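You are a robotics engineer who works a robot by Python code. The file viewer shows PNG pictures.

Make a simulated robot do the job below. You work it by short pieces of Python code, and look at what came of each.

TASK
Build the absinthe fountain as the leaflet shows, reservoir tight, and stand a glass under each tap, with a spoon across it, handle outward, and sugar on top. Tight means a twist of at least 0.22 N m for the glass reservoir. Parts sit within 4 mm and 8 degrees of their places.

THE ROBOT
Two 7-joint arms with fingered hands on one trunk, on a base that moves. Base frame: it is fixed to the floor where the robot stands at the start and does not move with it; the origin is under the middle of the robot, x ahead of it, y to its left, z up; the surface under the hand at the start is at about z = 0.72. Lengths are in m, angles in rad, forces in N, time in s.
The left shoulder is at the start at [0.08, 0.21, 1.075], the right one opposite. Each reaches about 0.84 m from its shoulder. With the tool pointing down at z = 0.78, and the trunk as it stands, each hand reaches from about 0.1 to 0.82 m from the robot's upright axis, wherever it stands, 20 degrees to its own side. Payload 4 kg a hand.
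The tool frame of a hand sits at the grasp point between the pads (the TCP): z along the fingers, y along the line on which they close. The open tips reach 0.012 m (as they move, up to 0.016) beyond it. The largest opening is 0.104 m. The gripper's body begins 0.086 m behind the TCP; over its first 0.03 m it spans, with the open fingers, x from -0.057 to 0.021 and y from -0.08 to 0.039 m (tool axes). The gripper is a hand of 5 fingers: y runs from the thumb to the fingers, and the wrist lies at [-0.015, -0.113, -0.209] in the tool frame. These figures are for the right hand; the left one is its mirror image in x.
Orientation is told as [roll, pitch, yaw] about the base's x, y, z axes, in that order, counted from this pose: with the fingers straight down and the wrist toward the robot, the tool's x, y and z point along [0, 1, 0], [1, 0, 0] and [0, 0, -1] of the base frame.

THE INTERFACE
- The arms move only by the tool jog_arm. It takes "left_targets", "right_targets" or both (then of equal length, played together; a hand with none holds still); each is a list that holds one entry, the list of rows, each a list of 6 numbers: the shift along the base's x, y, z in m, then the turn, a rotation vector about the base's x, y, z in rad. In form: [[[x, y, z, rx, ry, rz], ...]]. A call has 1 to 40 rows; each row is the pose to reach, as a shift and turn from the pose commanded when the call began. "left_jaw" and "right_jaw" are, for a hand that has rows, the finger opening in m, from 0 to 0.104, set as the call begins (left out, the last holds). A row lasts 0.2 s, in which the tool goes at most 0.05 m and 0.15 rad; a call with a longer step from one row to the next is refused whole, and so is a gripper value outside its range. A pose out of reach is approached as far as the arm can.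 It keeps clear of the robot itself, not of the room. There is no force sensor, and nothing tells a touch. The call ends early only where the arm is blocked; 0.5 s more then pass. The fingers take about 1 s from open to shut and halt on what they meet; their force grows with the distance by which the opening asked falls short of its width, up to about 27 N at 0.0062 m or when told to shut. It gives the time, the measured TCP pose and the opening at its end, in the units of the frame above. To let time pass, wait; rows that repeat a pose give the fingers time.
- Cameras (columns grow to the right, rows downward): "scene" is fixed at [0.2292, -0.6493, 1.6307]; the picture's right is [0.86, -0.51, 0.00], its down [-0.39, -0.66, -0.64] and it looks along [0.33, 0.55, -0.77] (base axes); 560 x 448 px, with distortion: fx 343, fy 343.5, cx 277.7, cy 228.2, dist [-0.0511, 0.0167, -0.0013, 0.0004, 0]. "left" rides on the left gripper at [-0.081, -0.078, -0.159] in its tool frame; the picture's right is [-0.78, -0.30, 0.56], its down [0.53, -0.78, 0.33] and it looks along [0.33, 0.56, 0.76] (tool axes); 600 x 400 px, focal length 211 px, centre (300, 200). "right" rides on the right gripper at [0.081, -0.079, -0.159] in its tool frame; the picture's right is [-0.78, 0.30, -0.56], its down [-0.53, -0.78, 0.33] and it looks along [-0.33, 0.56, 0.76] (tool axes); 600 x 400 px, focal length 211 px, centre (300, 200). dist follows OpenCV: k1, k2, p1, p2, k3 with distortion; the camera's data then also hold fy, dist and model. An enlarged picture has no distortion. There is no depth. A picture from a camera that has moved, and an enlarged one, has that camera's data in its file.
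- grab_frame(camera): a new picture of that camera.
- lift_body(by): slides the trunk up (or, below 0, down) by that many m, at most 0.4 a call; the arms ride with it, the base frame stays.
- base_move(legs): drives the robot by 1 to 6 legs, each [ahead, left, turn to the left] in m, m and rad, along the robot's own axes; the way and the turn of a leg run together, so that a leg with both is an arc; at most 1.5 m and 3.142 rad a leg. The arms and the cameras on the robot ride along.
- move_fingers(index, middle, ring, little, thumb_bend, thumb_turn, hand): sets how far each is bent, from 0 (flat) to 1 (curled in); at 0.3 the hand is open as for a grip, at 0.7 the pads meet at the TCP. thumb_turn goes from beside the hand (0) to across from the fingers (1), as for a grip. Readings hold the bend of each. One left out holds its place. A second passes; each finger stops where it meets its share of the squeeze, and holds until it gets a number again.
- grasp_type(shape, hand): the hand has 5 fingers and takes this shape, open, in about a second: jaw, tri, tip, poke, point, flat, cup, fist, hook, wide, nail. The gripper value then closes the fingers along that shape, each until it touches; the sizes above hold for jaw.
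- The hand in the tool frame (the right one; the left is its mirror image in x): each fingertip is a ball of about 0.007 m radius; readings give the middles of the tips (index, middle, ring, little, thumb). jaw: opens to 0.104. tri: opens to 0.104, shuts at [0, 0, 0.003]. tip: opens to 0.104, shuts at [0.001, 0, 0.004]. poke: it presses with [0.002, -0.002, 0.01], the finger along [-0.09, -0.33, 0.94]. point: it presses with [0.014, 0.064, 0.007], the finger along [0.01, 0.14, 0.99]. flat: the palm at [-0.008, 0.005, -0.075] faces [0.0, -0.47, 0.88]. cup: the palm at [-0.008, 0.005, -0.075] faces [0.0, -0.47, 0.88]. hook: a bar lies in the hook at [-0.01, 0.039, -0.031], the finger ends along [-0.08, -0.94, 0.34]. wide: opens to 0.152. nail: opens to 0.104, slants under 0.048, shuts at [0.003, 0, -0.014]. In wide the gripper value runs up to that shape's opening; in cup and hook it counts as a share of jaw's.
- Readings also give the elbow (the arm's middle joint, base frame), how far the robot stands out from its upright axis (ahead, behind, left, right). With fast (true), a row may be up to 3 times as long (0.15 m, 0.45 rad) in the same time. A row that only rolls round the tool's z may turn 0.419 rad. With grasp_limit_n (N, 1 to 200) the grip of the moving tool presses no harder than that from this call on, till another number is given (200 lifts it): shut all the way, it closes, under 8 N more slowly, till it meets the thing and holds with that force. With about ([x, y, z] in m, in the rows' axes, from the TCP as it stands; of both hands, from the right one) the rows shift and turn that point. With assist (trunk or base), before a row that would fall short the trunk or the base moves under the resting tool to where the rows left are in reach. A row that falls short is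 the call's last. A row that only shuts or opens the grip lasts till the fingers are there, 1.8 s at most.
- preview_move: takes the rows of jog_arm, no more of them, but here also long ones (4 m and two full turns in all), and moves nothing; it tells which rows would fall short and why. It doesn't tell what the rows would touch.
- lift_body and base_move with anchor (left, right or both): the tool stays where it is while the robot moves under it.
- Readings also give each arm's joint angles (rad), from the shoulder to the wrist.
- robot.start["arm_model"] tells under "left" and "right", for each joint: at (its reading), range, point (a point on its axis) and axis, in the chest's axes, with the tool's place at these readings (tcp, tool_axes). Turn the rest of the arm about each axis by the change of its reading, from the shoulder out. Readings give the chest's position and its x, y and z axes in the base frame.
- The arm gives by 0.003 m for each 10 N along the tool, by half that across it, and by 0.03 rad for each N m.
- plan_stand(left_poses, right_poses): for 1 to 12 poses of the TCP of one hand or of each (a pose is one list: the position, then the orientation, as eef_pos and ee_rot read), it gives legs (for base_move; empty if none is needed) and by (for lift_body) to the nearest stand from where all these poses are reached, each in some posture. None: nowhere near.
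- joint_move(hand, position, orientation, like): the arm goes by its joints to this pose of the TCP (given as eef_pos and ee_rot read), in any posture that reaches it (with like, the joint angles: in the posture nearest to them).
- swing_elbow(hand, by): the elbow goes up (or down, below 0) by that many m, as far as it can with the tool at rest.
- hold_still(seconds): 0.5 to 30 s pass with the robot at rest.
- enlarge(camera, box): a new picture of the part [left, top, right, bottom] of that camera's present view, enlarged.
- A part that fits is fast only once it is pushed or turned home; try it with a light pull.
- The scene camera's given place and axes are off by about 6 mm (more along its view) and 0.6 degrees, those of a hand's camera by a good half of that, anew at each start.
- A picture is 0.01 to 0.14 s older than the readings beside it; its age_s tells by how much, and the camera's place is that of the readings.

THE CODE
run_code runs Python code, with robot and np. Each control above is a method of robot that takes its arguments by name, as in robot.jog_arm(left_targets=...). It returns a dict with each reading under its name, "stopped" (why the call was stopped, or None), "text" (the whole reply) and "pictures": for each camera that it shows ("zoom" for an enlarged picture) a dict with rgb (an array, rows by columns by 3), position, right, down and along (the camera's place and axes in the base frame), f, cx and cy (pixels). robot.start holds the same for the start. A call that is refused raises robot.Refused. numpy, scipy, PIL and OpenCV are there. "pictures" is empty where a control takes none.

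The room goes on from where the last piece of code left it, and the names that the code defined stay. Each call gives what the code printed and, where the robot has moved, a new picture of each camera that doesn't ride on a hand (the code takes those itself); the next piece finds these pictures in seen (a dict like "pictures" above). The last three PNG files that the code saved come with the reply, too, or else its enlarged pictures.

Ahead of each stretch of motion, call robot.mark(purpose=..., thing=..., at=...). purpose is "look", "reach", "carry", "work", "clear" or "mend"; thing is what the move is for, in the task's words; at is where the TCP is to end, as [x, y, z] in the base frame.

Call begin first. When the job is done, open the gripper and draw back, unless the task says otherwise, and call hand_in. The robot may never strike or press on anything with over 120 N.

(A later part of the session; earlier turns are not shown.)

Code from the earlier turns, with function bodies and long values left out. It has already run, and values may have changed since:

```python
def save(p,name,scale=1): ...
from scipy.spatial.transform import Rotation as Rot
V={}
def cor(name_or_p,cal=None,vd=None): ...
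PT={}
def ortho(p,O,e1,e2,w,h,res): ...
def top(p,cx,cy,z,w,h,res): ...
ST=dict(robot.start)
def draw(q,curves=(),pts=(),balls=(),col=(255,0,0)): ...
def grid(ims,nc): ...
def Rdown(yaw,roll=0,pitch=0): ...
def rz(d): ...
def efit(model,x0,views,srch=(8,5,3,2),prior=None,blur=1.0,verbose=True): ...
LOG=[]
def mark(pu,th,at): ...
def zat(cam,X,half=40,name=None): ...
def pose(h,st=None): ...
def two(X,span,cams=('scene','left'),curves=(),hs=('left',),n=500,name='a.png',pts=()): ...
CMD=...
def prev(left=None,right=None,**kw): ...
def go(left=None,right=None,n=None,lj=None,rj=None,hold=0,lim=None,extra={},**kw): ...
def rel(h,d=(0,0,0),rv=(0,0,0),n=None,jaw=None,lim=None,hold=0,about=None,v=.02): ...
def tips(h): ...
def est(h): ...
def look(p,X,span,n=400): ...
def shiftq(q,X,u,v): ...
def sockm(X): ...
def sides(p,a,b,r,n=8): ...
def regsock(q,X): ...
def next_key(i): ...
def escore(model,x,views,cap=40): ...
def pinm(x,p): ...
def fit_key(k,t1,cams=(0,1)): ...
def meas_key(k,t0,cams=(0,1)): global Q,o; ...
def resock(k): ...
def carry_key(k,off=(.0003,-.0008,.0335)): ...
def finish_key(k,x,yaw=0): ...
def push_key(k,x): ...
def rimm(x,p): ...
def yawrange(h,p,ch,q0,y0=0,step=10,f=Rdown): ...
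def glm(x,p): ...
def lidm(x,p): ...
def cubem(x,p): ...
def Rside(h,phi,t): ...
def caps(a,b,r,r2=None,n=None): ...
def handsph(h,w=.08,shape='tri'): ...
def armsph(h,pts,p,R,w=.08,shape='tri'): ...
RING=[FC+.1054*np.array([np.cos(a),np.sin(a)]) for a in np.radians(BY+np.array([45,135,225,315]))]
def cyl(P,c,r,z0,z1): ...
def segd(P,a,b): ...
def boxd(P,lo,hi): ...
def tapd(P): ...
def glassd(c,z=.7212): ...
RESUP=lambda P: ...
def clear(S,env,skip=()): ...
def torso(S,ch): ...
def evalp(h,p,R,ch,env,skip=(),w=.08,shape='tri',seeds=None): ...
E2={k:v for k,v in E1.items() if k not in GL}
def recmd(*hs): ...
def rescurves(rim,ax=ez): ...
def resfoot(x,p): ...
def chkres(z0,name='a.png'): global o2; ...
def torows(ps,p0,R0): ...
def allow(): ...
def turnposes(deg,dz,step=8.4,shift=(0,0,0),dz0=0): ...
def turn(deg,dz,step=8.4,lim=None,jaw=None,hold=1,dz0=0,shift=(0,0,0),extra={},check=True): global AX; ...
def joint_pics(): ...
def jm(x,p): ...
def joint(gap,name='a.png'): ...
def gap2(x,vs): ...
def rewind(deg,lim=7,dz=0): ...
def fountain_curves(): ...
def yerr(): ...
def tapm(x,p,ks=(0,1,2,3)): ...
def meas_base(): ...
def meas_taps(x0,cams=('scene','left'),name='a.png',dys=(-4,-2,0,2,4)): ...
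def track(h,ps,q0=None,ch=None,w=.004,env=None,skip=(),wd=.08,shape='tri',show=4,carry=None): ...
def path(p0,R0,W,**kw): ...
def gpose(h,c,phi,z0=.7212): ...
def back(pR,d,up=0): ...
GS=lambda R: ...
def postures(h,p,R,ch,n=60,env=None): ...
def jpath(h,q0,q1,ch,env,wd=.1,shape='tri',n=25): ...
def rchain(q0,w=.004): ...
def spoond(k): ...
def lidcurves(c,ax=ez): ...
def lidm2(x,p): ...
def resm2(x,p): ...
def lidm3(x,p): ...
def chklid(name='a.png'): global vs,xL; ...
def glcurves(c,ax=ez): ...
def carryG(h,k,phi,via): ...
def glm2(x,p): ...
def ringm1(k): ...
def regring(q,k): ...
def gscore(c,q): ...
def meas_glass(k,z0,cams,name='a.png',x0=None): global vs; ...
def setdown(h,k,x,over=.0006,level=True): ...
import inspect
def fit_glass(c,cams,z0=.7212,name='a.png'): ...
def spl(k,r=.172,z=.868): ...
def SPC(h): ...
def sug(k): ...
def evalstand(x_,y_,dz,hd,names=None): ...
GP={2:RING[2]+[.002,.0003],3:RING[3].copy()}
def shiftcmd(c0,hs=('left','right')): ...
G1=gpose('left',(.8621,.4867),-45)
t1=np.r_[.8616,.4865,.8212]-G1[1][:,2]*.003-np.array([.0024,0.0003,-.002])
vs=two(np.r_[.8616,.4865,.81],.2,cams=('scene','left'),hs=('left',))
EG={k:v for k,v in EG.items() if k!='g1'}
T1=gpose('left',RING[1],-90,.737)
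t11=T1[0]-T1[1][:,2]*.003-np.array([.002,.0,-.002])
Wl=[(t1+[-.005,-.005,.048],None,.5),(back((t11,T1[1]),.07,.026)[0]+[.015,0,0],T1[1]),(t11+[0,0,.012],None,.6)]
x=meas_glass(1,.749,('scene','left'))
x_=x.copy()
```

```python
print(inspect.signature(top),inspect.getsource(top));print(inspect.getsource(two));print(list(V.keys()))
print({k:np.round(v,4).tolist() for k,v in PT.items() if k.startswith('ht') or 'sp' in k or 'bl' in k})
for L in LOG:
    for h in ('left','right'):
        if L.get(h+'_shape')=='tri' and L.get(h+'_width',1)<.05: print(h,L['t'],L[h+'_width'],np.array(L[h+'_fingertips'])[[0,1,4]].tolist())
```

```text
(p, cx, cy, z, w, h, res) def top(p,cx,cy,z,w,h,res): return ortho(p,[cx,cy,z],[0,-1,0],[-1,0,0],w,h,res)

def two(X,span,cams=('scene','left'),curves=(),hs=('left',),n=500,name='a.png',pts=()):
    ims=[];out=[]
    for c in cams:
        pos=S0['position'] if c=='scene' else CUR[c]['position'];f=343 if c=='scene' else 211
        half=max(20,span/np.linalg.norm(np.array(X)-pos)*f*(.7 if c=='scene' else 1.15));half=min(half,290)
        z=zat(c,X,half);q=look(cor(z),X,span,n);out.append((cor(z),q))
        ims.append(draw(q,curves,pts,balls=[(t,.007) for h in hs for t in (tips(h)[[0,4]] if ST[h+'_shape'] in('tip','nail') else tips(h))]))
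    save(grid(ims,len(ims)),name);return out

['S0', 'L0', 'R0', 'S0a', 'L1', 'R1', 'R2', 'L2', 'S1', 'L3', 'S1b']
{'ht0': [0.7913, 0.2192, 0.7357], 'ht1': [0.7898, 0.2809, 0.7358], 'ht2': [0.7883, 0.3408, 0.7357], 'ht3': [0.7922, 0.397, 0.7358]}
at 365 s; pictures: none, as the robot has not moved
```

```python
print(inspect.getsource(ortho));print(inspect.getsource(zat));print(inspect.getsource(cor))
ims=[]
for k in ('S0','L0','L1','L2'):
    v=V[k];print(k,v['position'],v['along'],v['rgb'].shape,v['f'])
    im=top(cor(v),.71,.305,.7359,.26,.22,.0004);ims.append(im if isinstance(im,np.ndarray) else im['rgb'])
save(grid(ims,2),'a.png')
```

```text
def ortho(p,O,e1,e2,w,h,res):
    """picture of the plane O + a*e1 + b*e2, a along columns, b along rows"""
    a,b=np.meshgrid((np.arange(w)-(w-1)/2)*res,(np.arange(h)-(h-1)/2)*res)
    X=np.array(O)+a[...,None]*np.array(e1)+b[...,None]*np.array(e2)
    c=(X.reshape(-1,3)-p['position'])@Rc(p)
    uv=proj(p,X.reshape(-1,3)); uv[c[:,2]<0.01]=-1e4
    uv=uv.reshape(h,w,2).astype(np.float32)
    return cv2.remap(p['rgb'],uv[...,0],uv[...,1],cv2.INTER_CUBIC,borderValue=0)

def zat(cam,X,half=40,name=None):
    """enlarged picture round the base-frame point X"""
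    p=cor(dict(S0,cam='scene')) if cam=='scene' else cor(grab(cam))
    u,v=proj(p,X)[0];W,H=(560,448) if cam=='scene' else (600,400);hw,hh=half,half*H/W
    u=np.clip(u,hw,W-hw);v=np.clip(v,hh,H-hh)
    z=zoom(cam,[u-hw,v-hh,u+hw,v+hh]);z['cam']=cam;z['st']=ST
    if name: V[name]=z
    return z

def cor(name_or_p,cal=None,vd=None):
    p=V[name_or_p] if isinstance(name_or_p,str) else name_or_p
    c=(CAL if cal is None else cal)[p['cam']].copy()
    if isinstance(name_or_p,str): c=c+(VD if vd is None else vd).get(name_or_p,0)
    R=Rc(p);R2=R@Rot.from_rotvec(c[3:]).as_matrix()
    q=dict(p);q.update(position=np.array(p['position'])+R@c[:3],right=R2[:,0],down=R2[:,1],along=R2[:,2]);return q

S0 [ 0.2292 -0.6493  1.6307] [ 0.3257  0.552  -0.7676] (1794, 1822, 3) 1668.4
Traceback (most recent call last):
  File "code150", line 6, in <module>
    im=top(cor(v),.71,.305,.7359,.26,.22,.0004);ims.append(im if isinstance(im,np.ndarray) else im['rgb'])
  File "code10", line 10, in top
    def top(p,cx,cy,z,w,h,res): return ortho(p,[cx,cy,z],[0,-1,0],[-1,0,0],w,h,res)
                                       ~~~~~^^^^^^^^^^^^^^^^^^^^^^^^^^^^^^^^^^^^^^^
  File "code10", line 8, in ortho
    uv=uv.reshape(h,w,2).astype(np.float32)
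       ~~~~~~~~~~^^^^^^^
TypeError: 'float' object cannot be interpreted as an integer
at 365 s; pictures: none, as the robot has not moved
```

```python
ims=[]
for k in ('S0','L0','L1','L2'):
    v=V[k];print(k,v['position'],v['along'],v['rgb'].shape,v['f'])
    ims.append(top(cor(k),.71,.305,.7359,700,560,.0004))
save(grid(ims,2),'a.png')
```

```text
S0 [ 0.2292 -0.6493  1.6307] [ 0.3257  0.552  -0.7676] (1794, 1822, 3) 1668.4
L0 [0.3224 0.2515 1.1973] [ 0.554   0.3329 -0.763 ] (1360, 1600, 3) 845.1
L1 [0.5098 0.4402 1.1435] [ 0.5552  0.3355 -0.7611] (1600, 1240, 3) 845.1
L2 [0.417  0.3164 1.0962] [ 0.8484 -0.3702 -0.3784] (1100, 1400, 3) 1056.4
at 365 s; pictures: a.png
```

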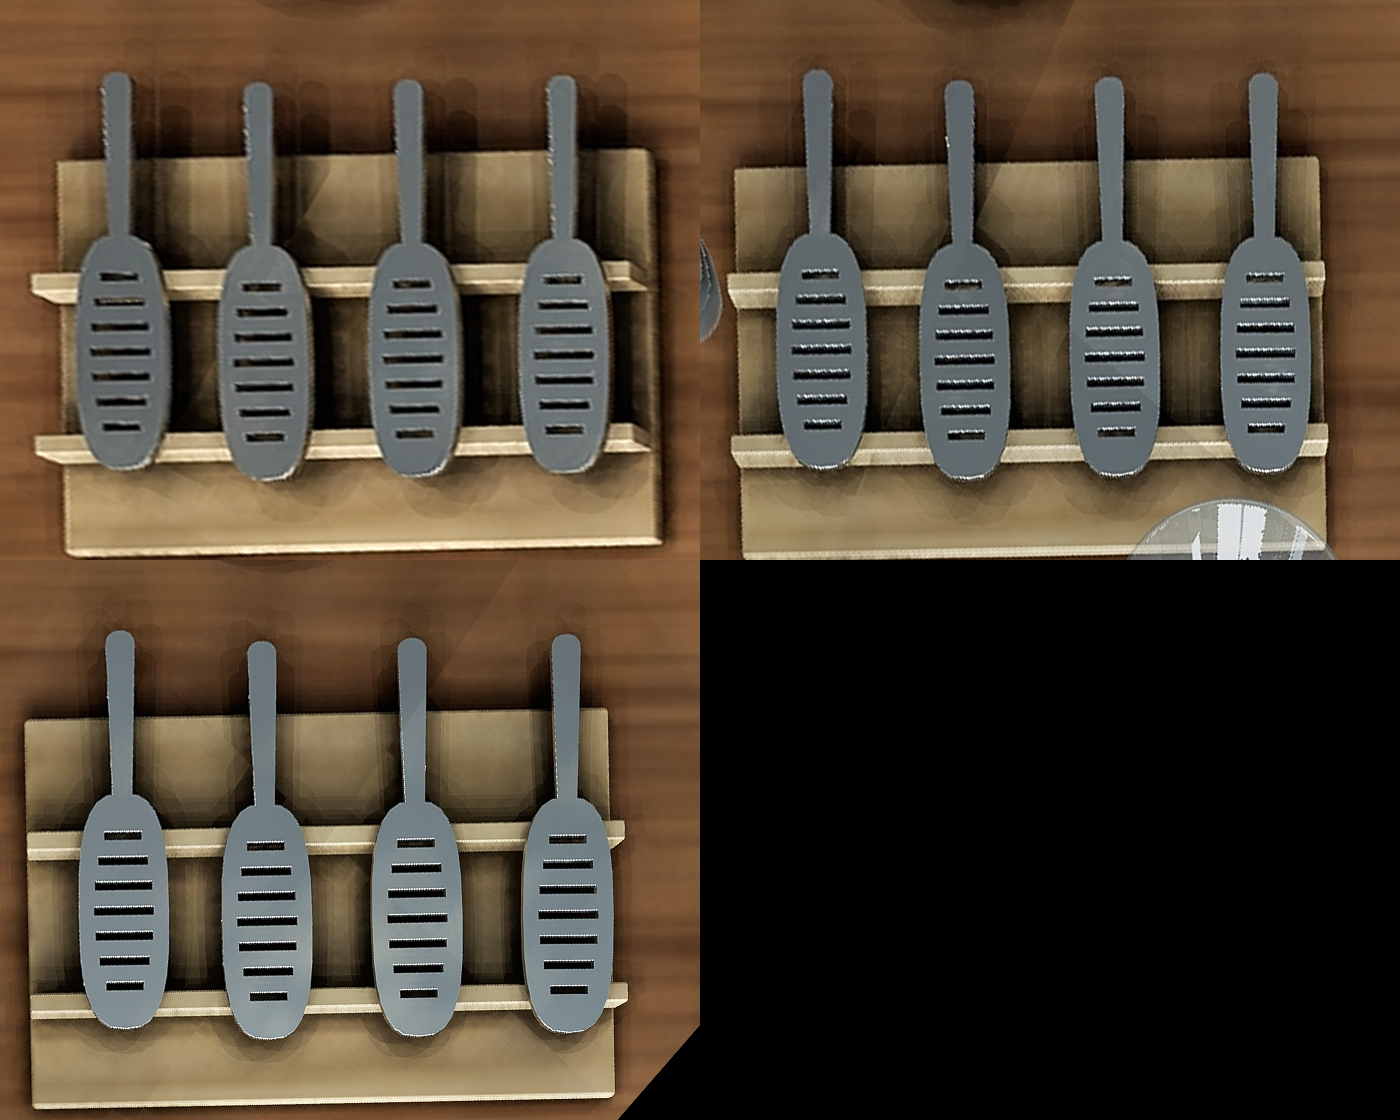

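```python
SH=[.047,.0177,2.6,.004,.0057,.1125]
def spoonloc(sh=None,slots=True):
    a,b,n,w0,w1,L=sh if sh is not None else SH
    t=np.linspace(.3,2*np.pi-.3,90);c,s=np.cos(t),np.sin(t)
    bl=np.c_[a*np.sign(c)*np.abs(c)**(2/n),b*np.sign(s)*np.abs(s)**(2/n)]
    xs=np.linspace(.05,L-w1,20);ws=w0+(w1-w0)*(xs-.046)/(L-w1-.046);u=np.linspace(np.pi/2,-np.pi/2,11)[1:-1]
    hd=np.vstack([np.c_[xs,ws],np.c_[L-w1+w1*np.cos(u),w1*np.sin(u)],np.c_[xs,-ws][::-1]])
    C=[bl,hd]
    if slots:
        for x,l in zip(np.arange(-3,4)*.01,(.0145,.0195,.023,.024,.023,.0195,.0145)):
            for d in (-.0017,.0017): C.append(np.c_[np.full(4,x+d),np.linspace(-l/2+.002,l/2-.002,4)])
    return [np.c_[c,np.zeros(len(c))] for c in C]
def spR(x): return Rot.from_euler('ZYX',x[3:6]).as_matrix()   # yaw of the handle, pitch (+ = handle down), roll
def spm(x,p=None,sh=None,slots=True):
    R=spR(x);return [c@R.T+x[:3] for c in spoonloc(sh,slots)]
SP0=[]
for i,(cx,cy,yw) in enumerate([(.680,.2175,.3),(.678,.279,1),(.6768,.3378,1.5),(.6814,.3952,.8)]):
    vv=[look(cor(k),[cx+.03,cy,.7359],.18,700) for k in ('L0','L1')]
    m=lambda x,p:spm(np.r_[x[0],x[1],.7359,x[2],0,0],p,sh=x[3:])
    x=efit(m,np.r_[cx,cy,np.radians(yw),SH],vv,srch=(8,5,3,2),prior=[1,1,1,.002,.002,.3,.001,.001,.002]);SP0.append(x)
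save(grid([draw(q,m(x,q),pts=[]) for q in vv],2),'a.png')
SP0=np.array(SP0);print(SP0.round(4),np.degrees(SP0[:,2]))
```

```text
fit [0.6801 0.2183 0.0101 0.047  0.0184 2.9084 0.0043 0.006  0.1125] med|res| 0.58
fit [0.6786 0.2785 0.0207 0.0471 0.0181 2.8843 0.0041 0.0059 0.1125] med|res| 0.95
fit [0.6774 0.3385 0.021  0.0471 0.018  2.9008 0.0041 0.0059 0.1124] med|res| 0.90
fit [0.6816 0.3957 0.0154 0.047  0.0181 2.9021 0.0041 0.0059 0.1124] med|res| 0.90
[[0.6801 0.2183 0.0101 0.047  0.0184 2.9084 0.0043 0.006  0.1125]
 [0.6786 0.2785 0.0207 0.0471 0.0181 2.8843 0.0041 0.0059 0.1125]
 [0.6774 0.3385 0.021  0.0471 0.018  2.9008 0.0041 0.0059 0.1124]
 [0.6816 0.3957 0.0154 0.047  0.0181 2.9021 0.0041 0.0059 0.1124]] [0.5772 1.1853 1.204  0.8811]
at 365 s; pictures: a.png
```

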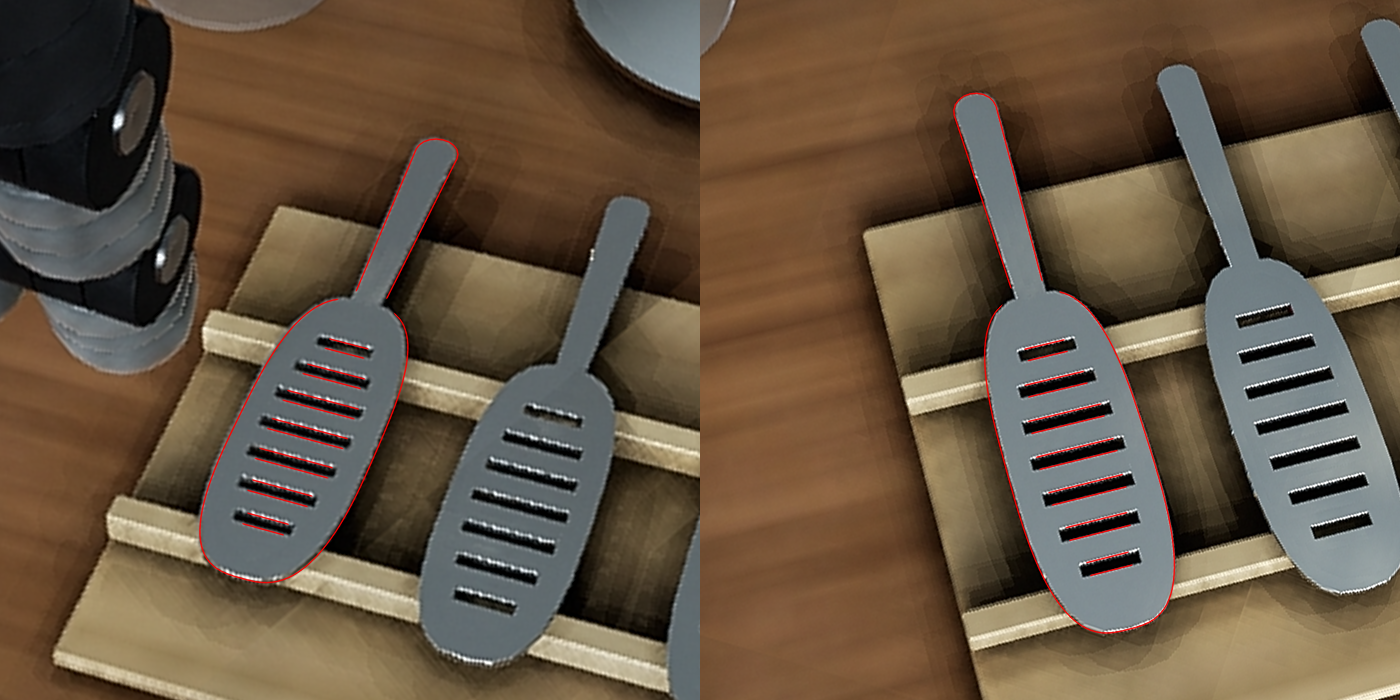

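```python
SH=[.047,.018,2.9,.0041,.0059,.1124]
def spgrip(i,d=.067): x=SP0[i];return np.array([x[0]+d*np.cos(x[2]),x[1]+d*np.sin(x[2]),.738])
p,R=CMD['left'];pb=back((p,R),.07,0.003)[0]
pk=spgrip(0);Rk=Rdown(-89.4)
Wl=[(np.array([.64,.2,.83]),Rside('left',-90,55)),(pk+[-.002,0,.028],Rk)]
q=track('left',path(p,R,[(pb,None)]),env=E2,wd=.1)
track('left',path(pb,R,Wl),q,env=E2,wd=.06)
mark('clear','glass',pb)
rel('left',n=1,jaw=0.104,hold=1)
go(left=[(pb,None,.7)])
x2=meas_glass(1,.737,('scene','left'))
prev(left=Wl)
```

```text
left err 0.000 arm (0.096, 'G1', 0) hand (0.009, 'G1', 0) torso 0.04 lim 0.74 q [-0.73 -0.3  -0.06  1.82  0.4  -0.26  0.91] elb [[0.21, 0.51, 0.89], [0.2, 0.53, 0.9], [0.2, 0.54, 0.9]]
  left err 0.000 arm (0.118, 'table', 9) hand (0.029, 'board', 19) torso 0.065 lim 0.6 q [-0.26  0.79 -0.02  0.79  0.64 -1.4  -1.34] elb [[0.29, 0.45, 0.88], [0.38, 0.42, 0.9], [0.47, 0.41, 0.95]]
left t 370.2 cmd [0.525  0.0536 0.8406] [-69.1   0.1  -0. ] cam-cmd [ 1. -0. -1.] eef-cmd [ 1.   0.8 -1.3] rot [ 0.2 -0.2  0.2] w 0.0949 q [-0.36 -0.13 -0.57  1.66 -0.23 -0.28  1.51] elb [0.23 0.49 0.88]
left t 372.3 cmd [0.5251 0.1236 0.8436] [-69.1   0.1  -0. ] cam-cmd [ 2.6 -0.8 -1.3] eef-cmd [ 3.3 -0.8 -0.5] rot [ 0.3 -0.2  0.2] w 0.0949 q [-0.72 -0.3  -0.07  1.82  0.36 -0.26  0.94] elb [0.2  0.54 0.9 ]
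 reg scene [0. 0.] reg left [-0.2 -1.1]
foot - ring [-0.8 -0.8 -1.2] lean [-0.   0.4]
20 rows: every row is in reach
at 376 s; pictures: scene, a.png
```

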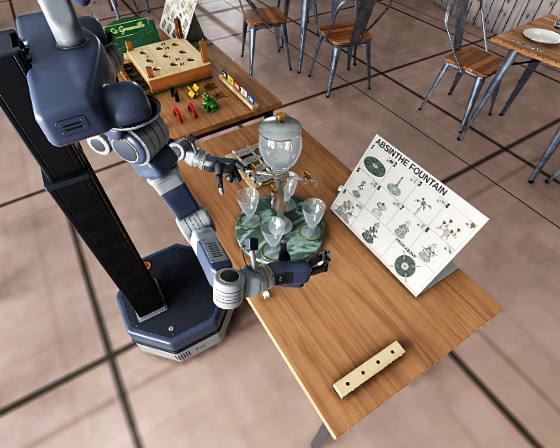

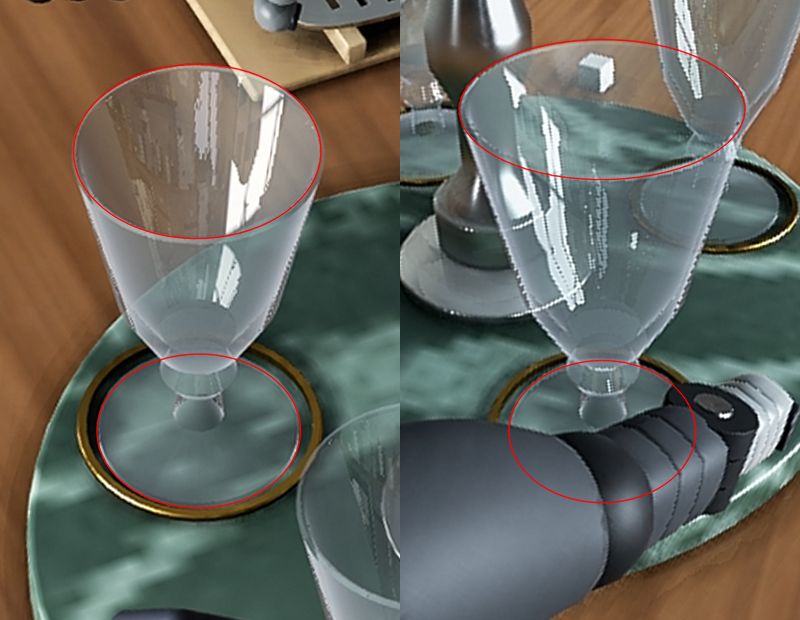

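```python
GP[1]=RING[1]+[-.0009,0]
mark('reach','spoon',pk)
go(left=Wl,lj=.032)
def meas_spoon(x0,cams,free=(0,1,3),name='a.png',span=.17,hs=(),prior=None,srch=(9,6,4,3)):
    global vs
    x0=np.array(x0,float);c=x0[:3]+spR(x0)[:,0]*.03
    o=two(c,span,cams=cams,hs=(),n=640,name=name);vs=[b for a,b in o];free=list(free)
    def m(z,p):
        x=x0.copy();x[free]=z;return spm(x)
    z=efit(m,x0[free],vs,srch=srch,verbose=False,prior=prior);x=x0.copy();x[free]=z
    print('spoon',x[:3].round(4),'yaw,pitch,roll',np.degrees(x[3:]).round(1))
    save(grid([draw(q,spm(x),[],balls=[(t,.007) for h in hs for t in tips(h)[[0,1,4]]]) for q in vs],len(vs)),name);return x
x0=np.r_[SP0[0,:2],.7359,SP0[0,2],0,0]
xs=meas_spoon(x0,('scene',));xl=meas_spoon(x0,('left',))
xs=meas_spoon(x0,('scene','left'),hs=('left',))
print(ST['left_fingertips'],tips('left').round(4))
```

```text
left t 380.4 cmd [0.7451 0.219  0.766 ] [  0.    0.  -89.4] cam-cmd [ 2.2  1.  -2.3] eef-cmd [ 1.8  0.3 -2.6] rot [-0.3  0.2 -0.2] w 0.0324 q [-0.27  0.79  0.02  0.78  0.62 -1.41 -1.36] elb [0.47 0.41 0.95]
spoon [0.6799 0.2186 0.7359] yaw,pitch,roll [0.2 0.  0. ]
spoon [0.6808 0.2178 0.7359] yaw,pitch,roll [0.6 0.  0. ]
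spoon [0.6806 0.2178 0.7359] yaw,pitch,roll [0.6 0.  0. ]
[[-0.009, 0.0237, 0.004], [0.0088, 0.0229, 0.0038], [0.0242, -0.0067, -0.0549], [0.0372, -0.0081, -0.0612], [0.0001, -0.0233, 0.0029]] [[0.7383 0.1959 0.7597]
 [0.7561 0.1968 0.7598]
 [0.7714 0.2268 0.8183]
 [0.7845 0.2283 0.8246]
 [0.7471 0.2429 0.7605]]
at 380 s; pictures: scene, a.png
```

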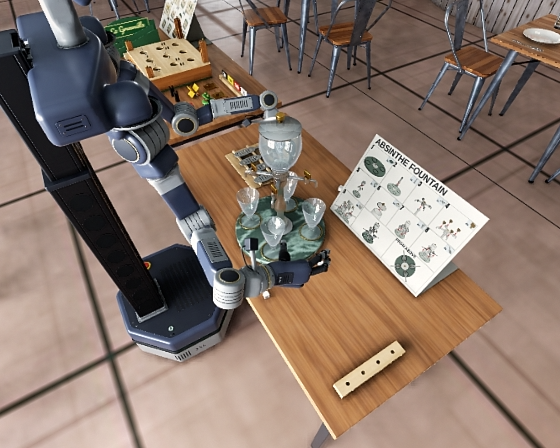

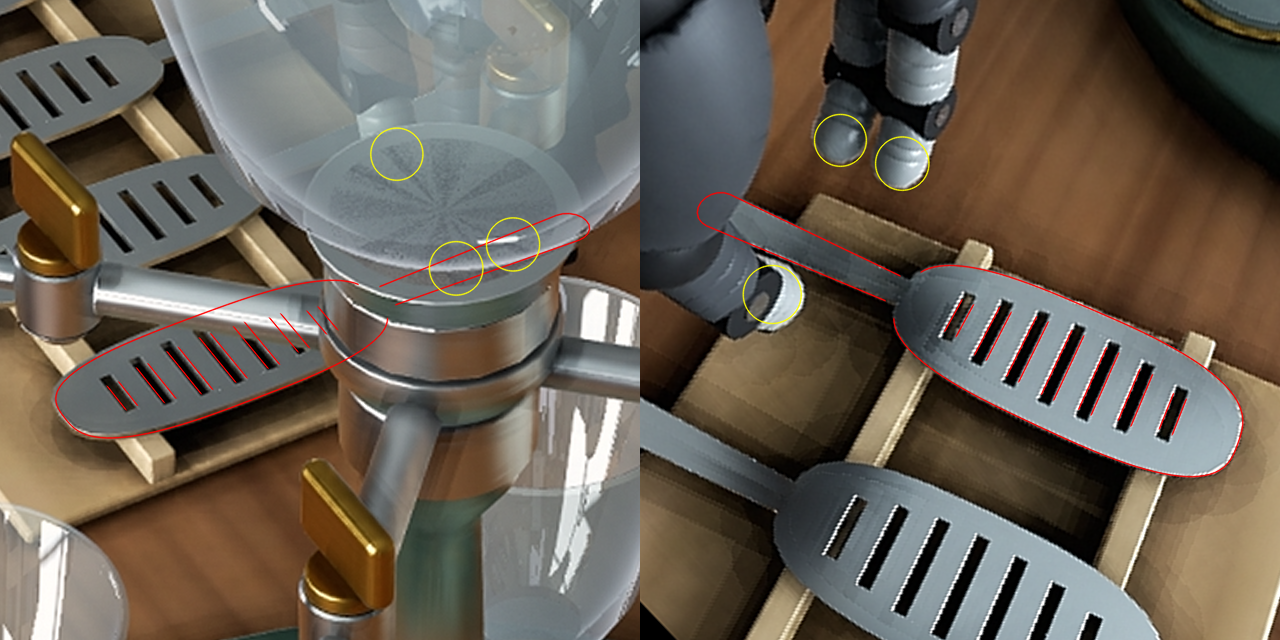

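```python
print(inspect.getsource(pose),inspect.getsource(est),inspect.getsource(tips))
xl=meas_spoon(xs,('left',),free=(0,1,2,3),srch=(5,3,2,2))
xl6=meas_spoon(xl,('left',),free=(0,1,2,3,4,5),srch=(4,3,2,2),hs=('left',))
p_,R_=pose('left');print('cam TCP',p_, 'est',est('left')[0], 'eef',ST['left_eef_pos'])
print('grip point in tool',((xl[:3]+spR(xl)[:,0]*.067-p_)@R_).round(4))
vs=two(tips('left')[[0,1,4]].mean(0),.08,cams=('left',),hs=('left',),n=700,name='b.png')
```

```text
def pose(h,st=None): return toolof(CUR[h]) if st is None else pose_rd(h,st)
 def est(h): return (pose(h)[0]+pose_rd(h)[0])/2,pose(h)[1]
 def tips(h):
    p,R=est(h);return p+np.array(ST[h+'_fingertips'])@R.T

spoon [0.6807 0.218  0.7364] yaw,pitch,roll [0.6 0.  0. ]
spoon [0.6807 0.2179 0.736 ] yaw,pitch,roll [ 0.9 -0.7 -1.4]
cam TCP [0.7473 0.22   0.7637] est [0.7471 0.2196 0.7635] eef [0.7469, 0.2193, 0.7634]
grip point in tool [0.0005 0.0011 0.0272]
at 380 s; pictures: a.png, b.png
```

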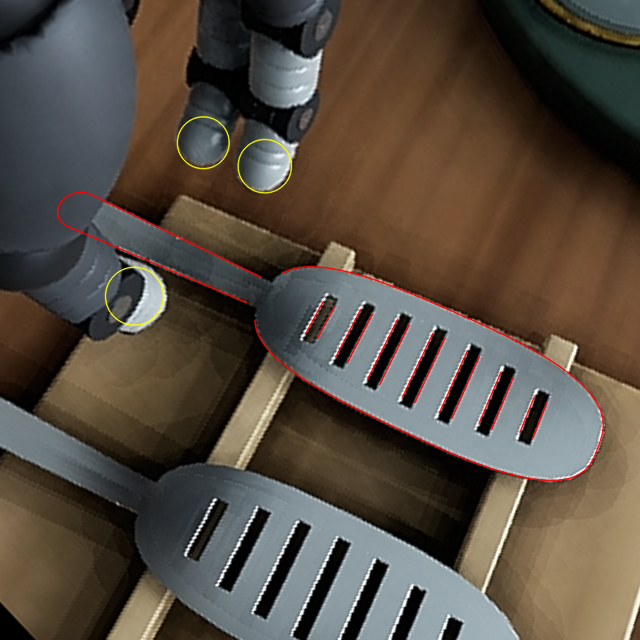

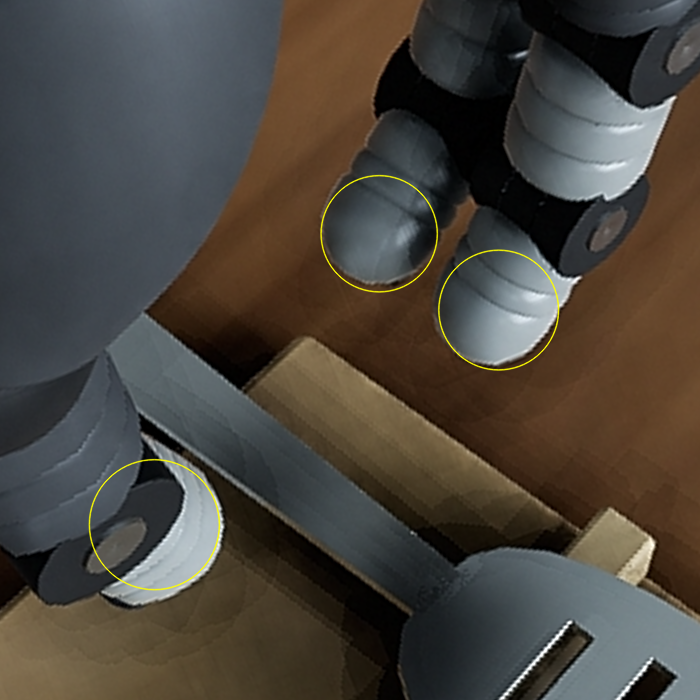

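```python
go(left=[(CMD['left'][0]+[.0005,-.001,-.025],None,.35)])
def sp_tool(h,x0,free=(0,1,2,3),d=.067,cams=None,name='a.png'):
    x=meas_spoon(x0,cams or (h,),free=free,srch=(7,5,3,2),hs=(h,),name=name);p_,R_=pose(h)
    g=(x[:3]+spR(x)[:,0]*d-spR(x)[:,2]*.00125-p_)@R_;print('mid-plane grip point in tool',(g*1e3).round(1),'tips z',(np.array(ST[h+'_fingertips'])[[0,1,4],2]*1e3).round(1));return x
xl=sp_tool('left',xs)
print(tips('left')[[0,1,4]].round(4))
```

```text
left t 381.7 cmd [0.7456 0.218  0.741 ] [  0.    0.  -89.4] cam-cmd [ 1.7  0.9 -2.7] eef-cmd [ 0.6  1.1 -1.8] rot [ 0.2  0.1 -0. ] w 0.0324 q [-0.28  0.79  0.02  0.7   0.62 -1.34 -1.4 ] elb [0.47 0.41 0.95]
spoon [0.6798 0.2186 0.7357] yaw,pitch,roll [0.7 0.  0. ]
mid-plane grip point in tool [-0.5 -0.7  3.9] tips z [4.  3.8 2.9]
[[0.738  0.1952 0.7347]
 [0.7558 0.1962 0.7348]
 [0.7466 0.2423 0.7359]]
at 382 s; pictures: scene, a.png
```

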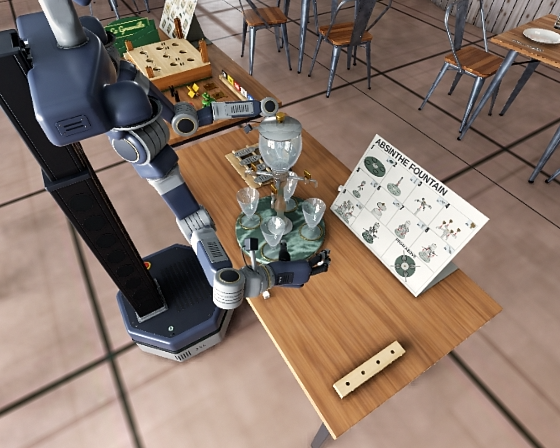

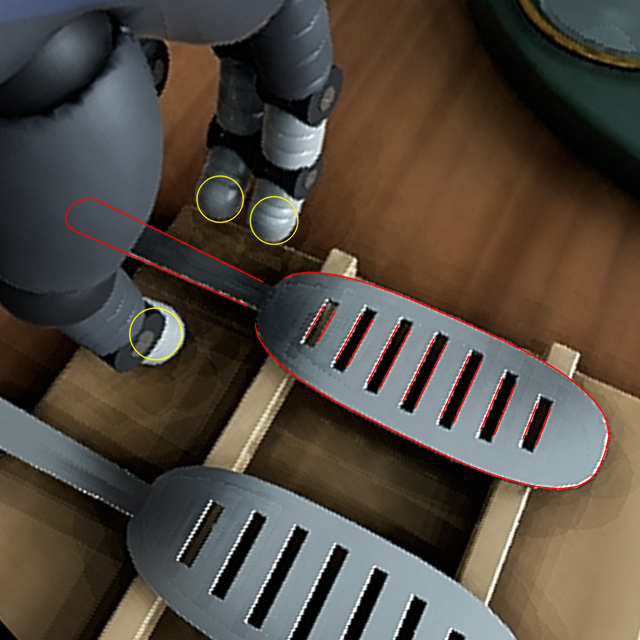

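```python
rel('left',n=1,jaw=0.0,hold=2,lim=10)
print(ST['left_bend'],ST['left_fingertips'])
xl=sp_tool('left',xl,free=(0,1,2,3,4,5))
vs2=two(tips('left')[[0,1,4]].mean(0),.07,cams=('left',),hs=('left',),n=640,name='b.png')
```

```text
left t 383.6 cmd [0.7456 0.218  0.741 ] [  0.    0.  -89.4] cam-cmd [ 1.7  0.5 -2.5] eef-cmd [ 0.7  0.7 -1.6] rot [ 0.2  0.1 -0.1] w 0.0041 q [-0.28  0.79  0.02  0.7   0.62 -1.34 -1.4 ] elb [0.47 0.41 0.95]
[0.68, 0.68, 0.98, 0.99, 0.69, 1.0] [[-0.0089, 0.0102, 0.0045], [0.008, 0.0087, 0.0036], [0.0253, -0.0066, -0.0585], [0.0362, -0.0081, -0.0646], [0.0001, -0.0104, 0.0031]]
spoon [0.6796 0.2192 0.7377] yaw,pitch,roll [ 1.8 -2.8  6.3]
mid-plane grip point in tool [-0.7 -3.  -1.2] tips z [4.5 3.6 3.1]
at 384 s; pictures: scene, a.png, b.png
```

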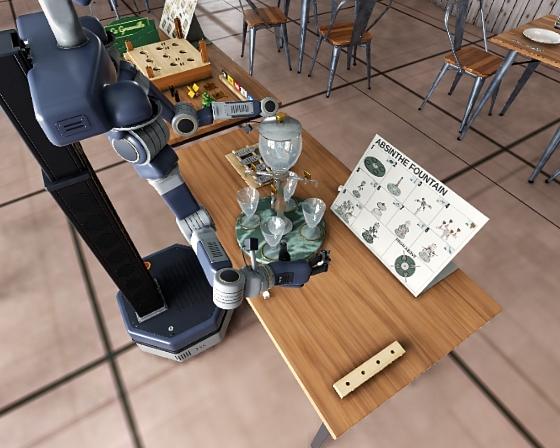

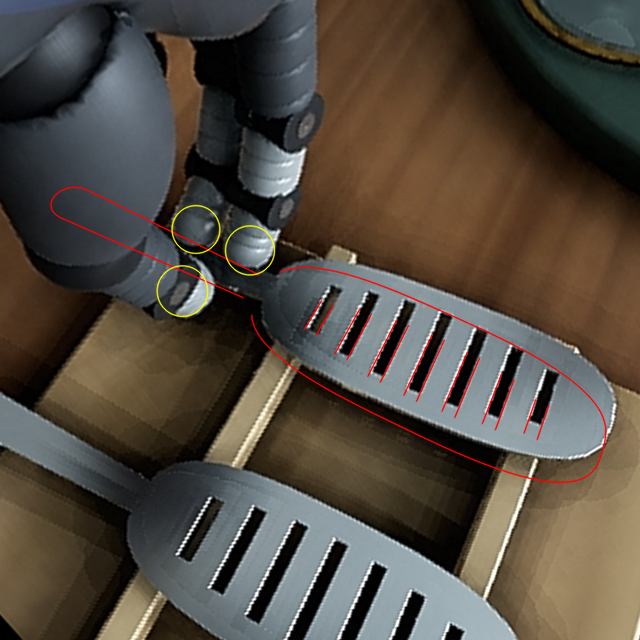

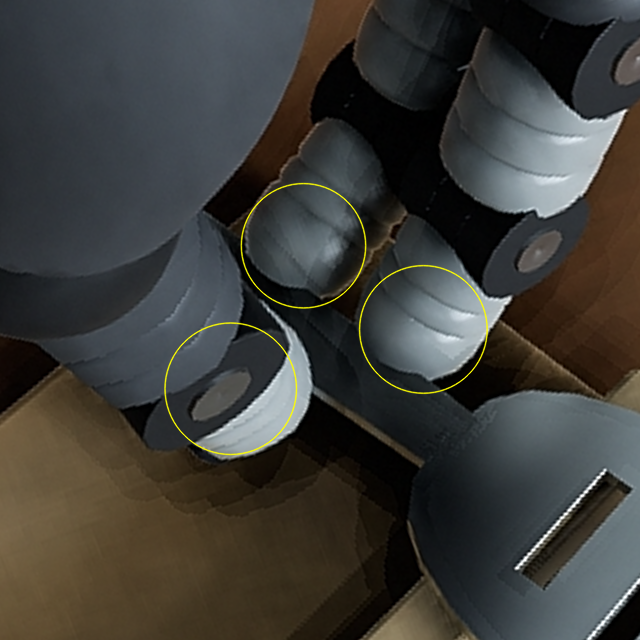

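```python
def meas_spoon2(x0,cams,free=(0,1,2,3,4,5),name='a.png',span=.17,hs=(),dyaw=(0,-3,3,-6,6),dpit=(0,),drol=(0,),prior=None,views=None):
    global vs
    x0=np.array(x0,float);R0=spR(x0);c=x0[:3]+R0[:,0]*.03;g=x0[:3]+R0[:,0]*.067
    vs=views or [b for a,b in two(c,span,cams=cams,hs=(),n=640,name=name)];free=list(free);out=[]
    for dy in dyaw:
      for dp in dpit:
        for dr in drol:
            xi=x0.copy();xi[3:]+=np.radians([dy,dp,dr]);xi[:3]=g-spR(xi)[:,0]*.067
            def m(z,p):
                x=xi.copy();x[free]=z;return spm(x)
            z=efit(m,xi[free],vs,srch=(9,6,4,3,2),verbose=False,prior=prior);x=xi.copy();x[free]=z;out.append((escore(lambda x,p:spm(x),x,vs),x))
    out.sort(key=lambda o:-o[0])
    for s,x in out[:3]: print('  score %.1f'%s,x[:3].round(4),'ypr',np.degrees(x[3:]).round(1))
    x=out[0][1]
    save(grid([draw(q,spm(x),[],balls=[(t,.007) for h in hs for t in tips(h)[[0,1,4]]]) for q in vs],len(vs)),name);return x
x0=np.r_[.6798,.2186,.7357,np.radians(.7),0,0]
xl=meas_spoon2(x0,('left','scene'),hs=('left',),drol=(0,-10,10))
```

```text
  score 30.8 [0.6801 0.2144 0.7373] ypr [ 3.4  1.6 -0.9]
  score 30.7 [0.6801 0.2144 0.7373] ypr [ 3.4  1.6 -0.4]
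  score 30.6 [0.6801 0.2147 0.7371] ypr [ 3.1  1.4 -1.2]
at 384 s; pictures: a.png
```

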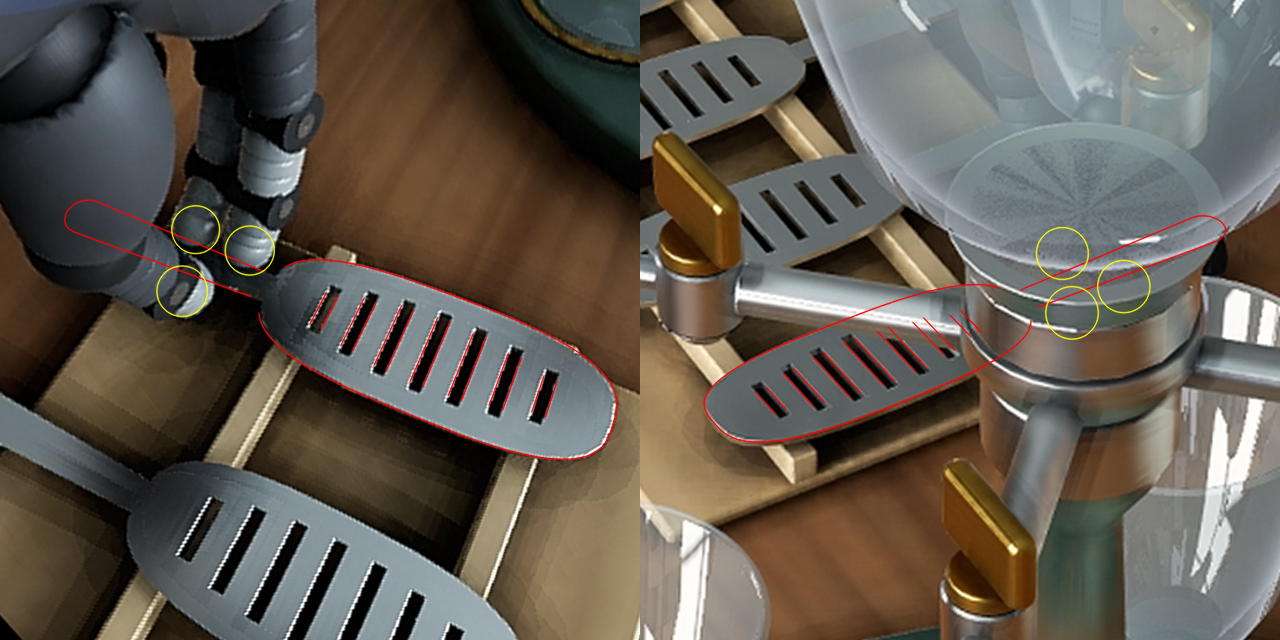

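```python
mark('carry','spoon',spl(0))
def rel_sp(h,x):
    p_,R_=pose(h);return (x[:3]-p_)@R_,R_.T@spR(x)
def sp_from(h,rs,pR=None):
    p_,R_=pR or pose(h);return np.r_[p_+R_@rs[0],Rot.from_matrix(R_@rs[1]).as_euler('ZYX')]
RS=rel_sp('left',xl);print(RS[0])
go(left=[(CMD['left'][0]+[0,0,.045],None,.4)])
print(ST['left_bend'],ST['left_fingertips'])
xl=meas_spoon2(sp_from('left',RS),('left','scene'),hs=('left',),dyaw=(0,-2,2),dpit=(0,-3,-6))
print(rel_sp('left',xl)[0])
```

```text
[-0.0673  0.0034  0.0013]
left t 385.1 cmd [0.7456 0.218  0.786 ] [  0.    0.  -89.4] cam-cmd [ 1.2  1.4 -1.8] eef-cmd [ 1.8  1.4 -2.7] rot [ 0.1  0.1 -0. ] w 0.0 q [-0.27  0.8   0.01  0.83  0.61 -1.45 -1.31] elb [0.47 0.41 0.96]
[0.7, 0.71, 0.97, 0.98, 0.7, 1.0] [[-0.0072, 0.0048, 0.0044], [0.0094, 0.0016, 0.0026], [0.0251, -0.0066, -0.0582], [0.0354, -0.0072, -0.0647], [-0.0002, -0.0031, 0.0029]]
  score 9.7 [0.6794 0.2152 0.7756] ypr [ 3.1 -4.5 -2.6]
  score 9.6 [0.6795 0.2134 0.7758] ypr [ 4.9 -3.9 -2.2]
  score 9.5 [0.679  0.2123 0.7786] ypr [ 5.9 -1.2 -1.6]
[-0.0675  0.0035  0.0086]
at 385 s; pictures: scene, a.png
```

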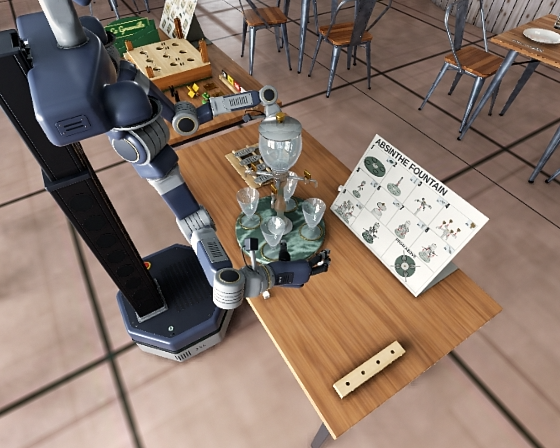

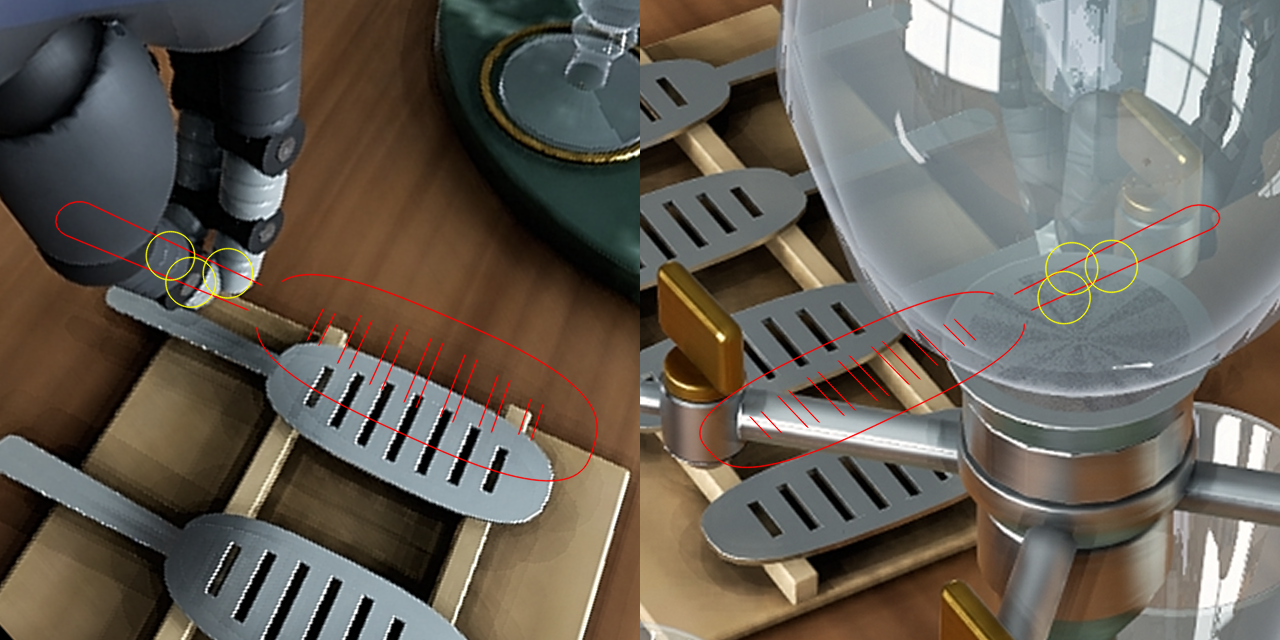

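```python
x0=np.r_[.6801,.2144,.7359,np.radians(3.4),0,0]
xn=meas_spoon2(x0,('left','scene'),free=(0,1,3),hs=('left',),dyaw=(0,-3,3))
xn6=meas_spoon2(xn,('left','scene'),hs=('left',),dyaw=(0,),views=vs)
o=two(np.r_[.735,.218,.735],.09,cams=('left',),hs=(),n=900,name='b.png')
print([ (L['t'],L['left_width']) for L in LOG if L['t']>381])
```

```text
score 30.5 [0.6796 0.2169 0.7359] ypr [0.6 0.  0. ]
  score 30.5 [0.6796 0.2169 0.7359] ypr [0.6 0.  0. ]
  score 17.3 [0.6799 0.2121 0.7359] ypr [4.5 0.  0. ]
  score 33.5 [0.6796 0.2172 0.7367] ypr [ 0.6  0.  -0.5]
[(381.7, 0.0324), (383.6, 0.0041), (385.1, 0.0)]
at 385 s; pictures: a.png, b.png
```

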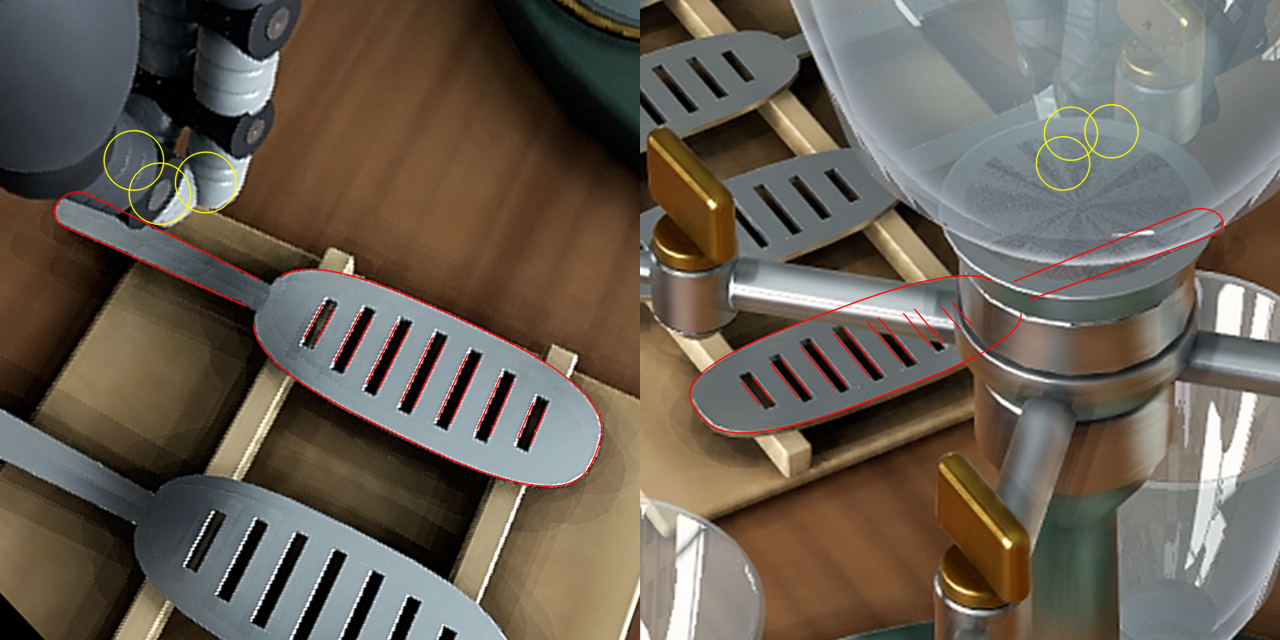

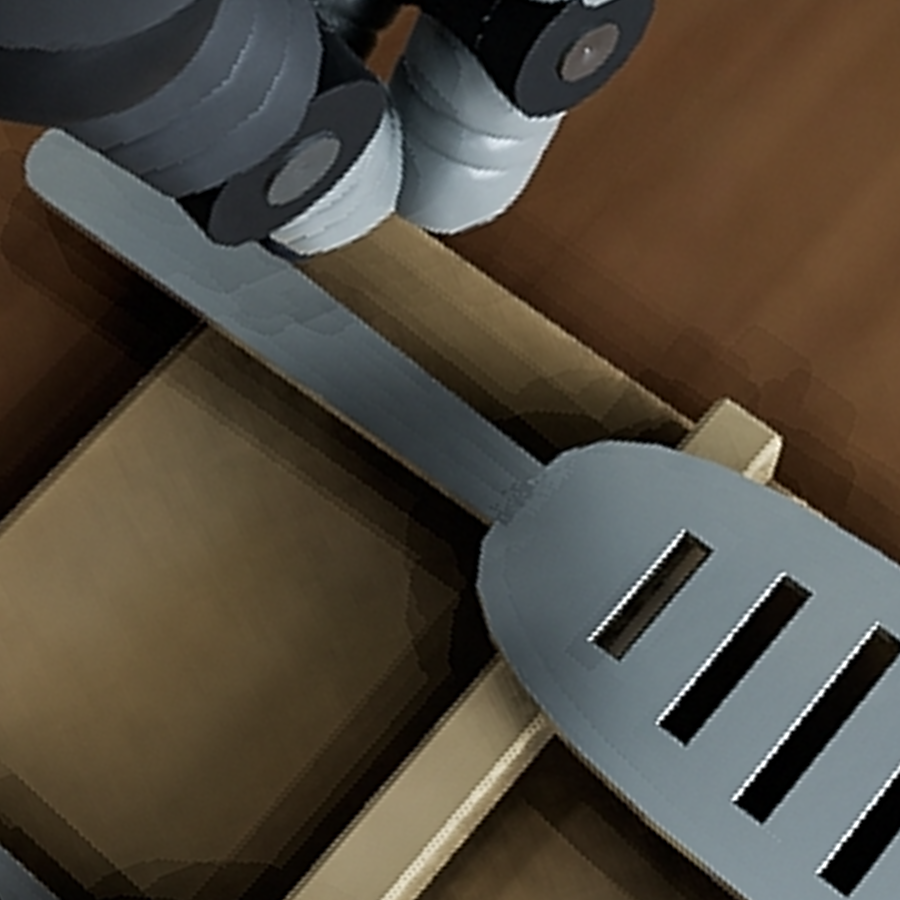

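```python
SP0[0,:3]=xn[0],xn[1],xn[3]
o=two(pose('left')[0]+[0,0,.018],.11,cams=('left',),hs=('left',),n=1000,name='a.png');qv=o[0][1]
o2=two(pose('right')[0]-pose('right')[1][:,2]*.03,.2,cams=('scene','right'),hs=('right',),n=800,name='b.png')
print(ST['left_fingertips'])
for L in LOG:
    for h in ('left','right'):
        if L.get(h+'_width',1)<.03 and L['t']<380: print(h,L['t'],L[h+'_shape'],L[h+'_width'],np.array(L[h+'_fingertips'])[[0,1,4]].tolist()) if int(L['t']*10)%7==0 else None
```

```text
[[-0.0072, 0.0048, 0.0044], [0.0094, 0.0016, 0.0026], [0.0251, -0.0066, -0.0582], [0.0354, -0.0072, -0.0647], [-0.0002, -0.0031, 0.0029]]
right 45.5 tip 0.0008 [[0.0024, 0.0076, 0.0034], [-0.0087, -0.0042, -0.0526], [0.0002, -0.0069, 0.0023]]
right 51.1 tip 0.0008 [[0.0024, 0.0076, 0.0034], [-0.008, -0.0027, -0.0594], [0.0025, -0.0059, 0.0028]]
right 71.4 tip 0.0103 [[0.001, 0.0113, 0.0034], [-0.0088, -0.0024, -0.0585], [0.001, -0.0129, 0.0029]]
right 101.5 tip 0.0 [[0.0011, 0.005, 0.0051], [-0.0082, -0.0018, -0.0575], [0.0021, -0.009, 0.0015]]
right 105.0 tip 0.0074 [[0.0007, 0.01, 0.0048], [-0.0087, -0.0031, -0.0574], [0.0012, -0.0172, 0.0033]]
at 385 s; pictures: a.png, b.png
```

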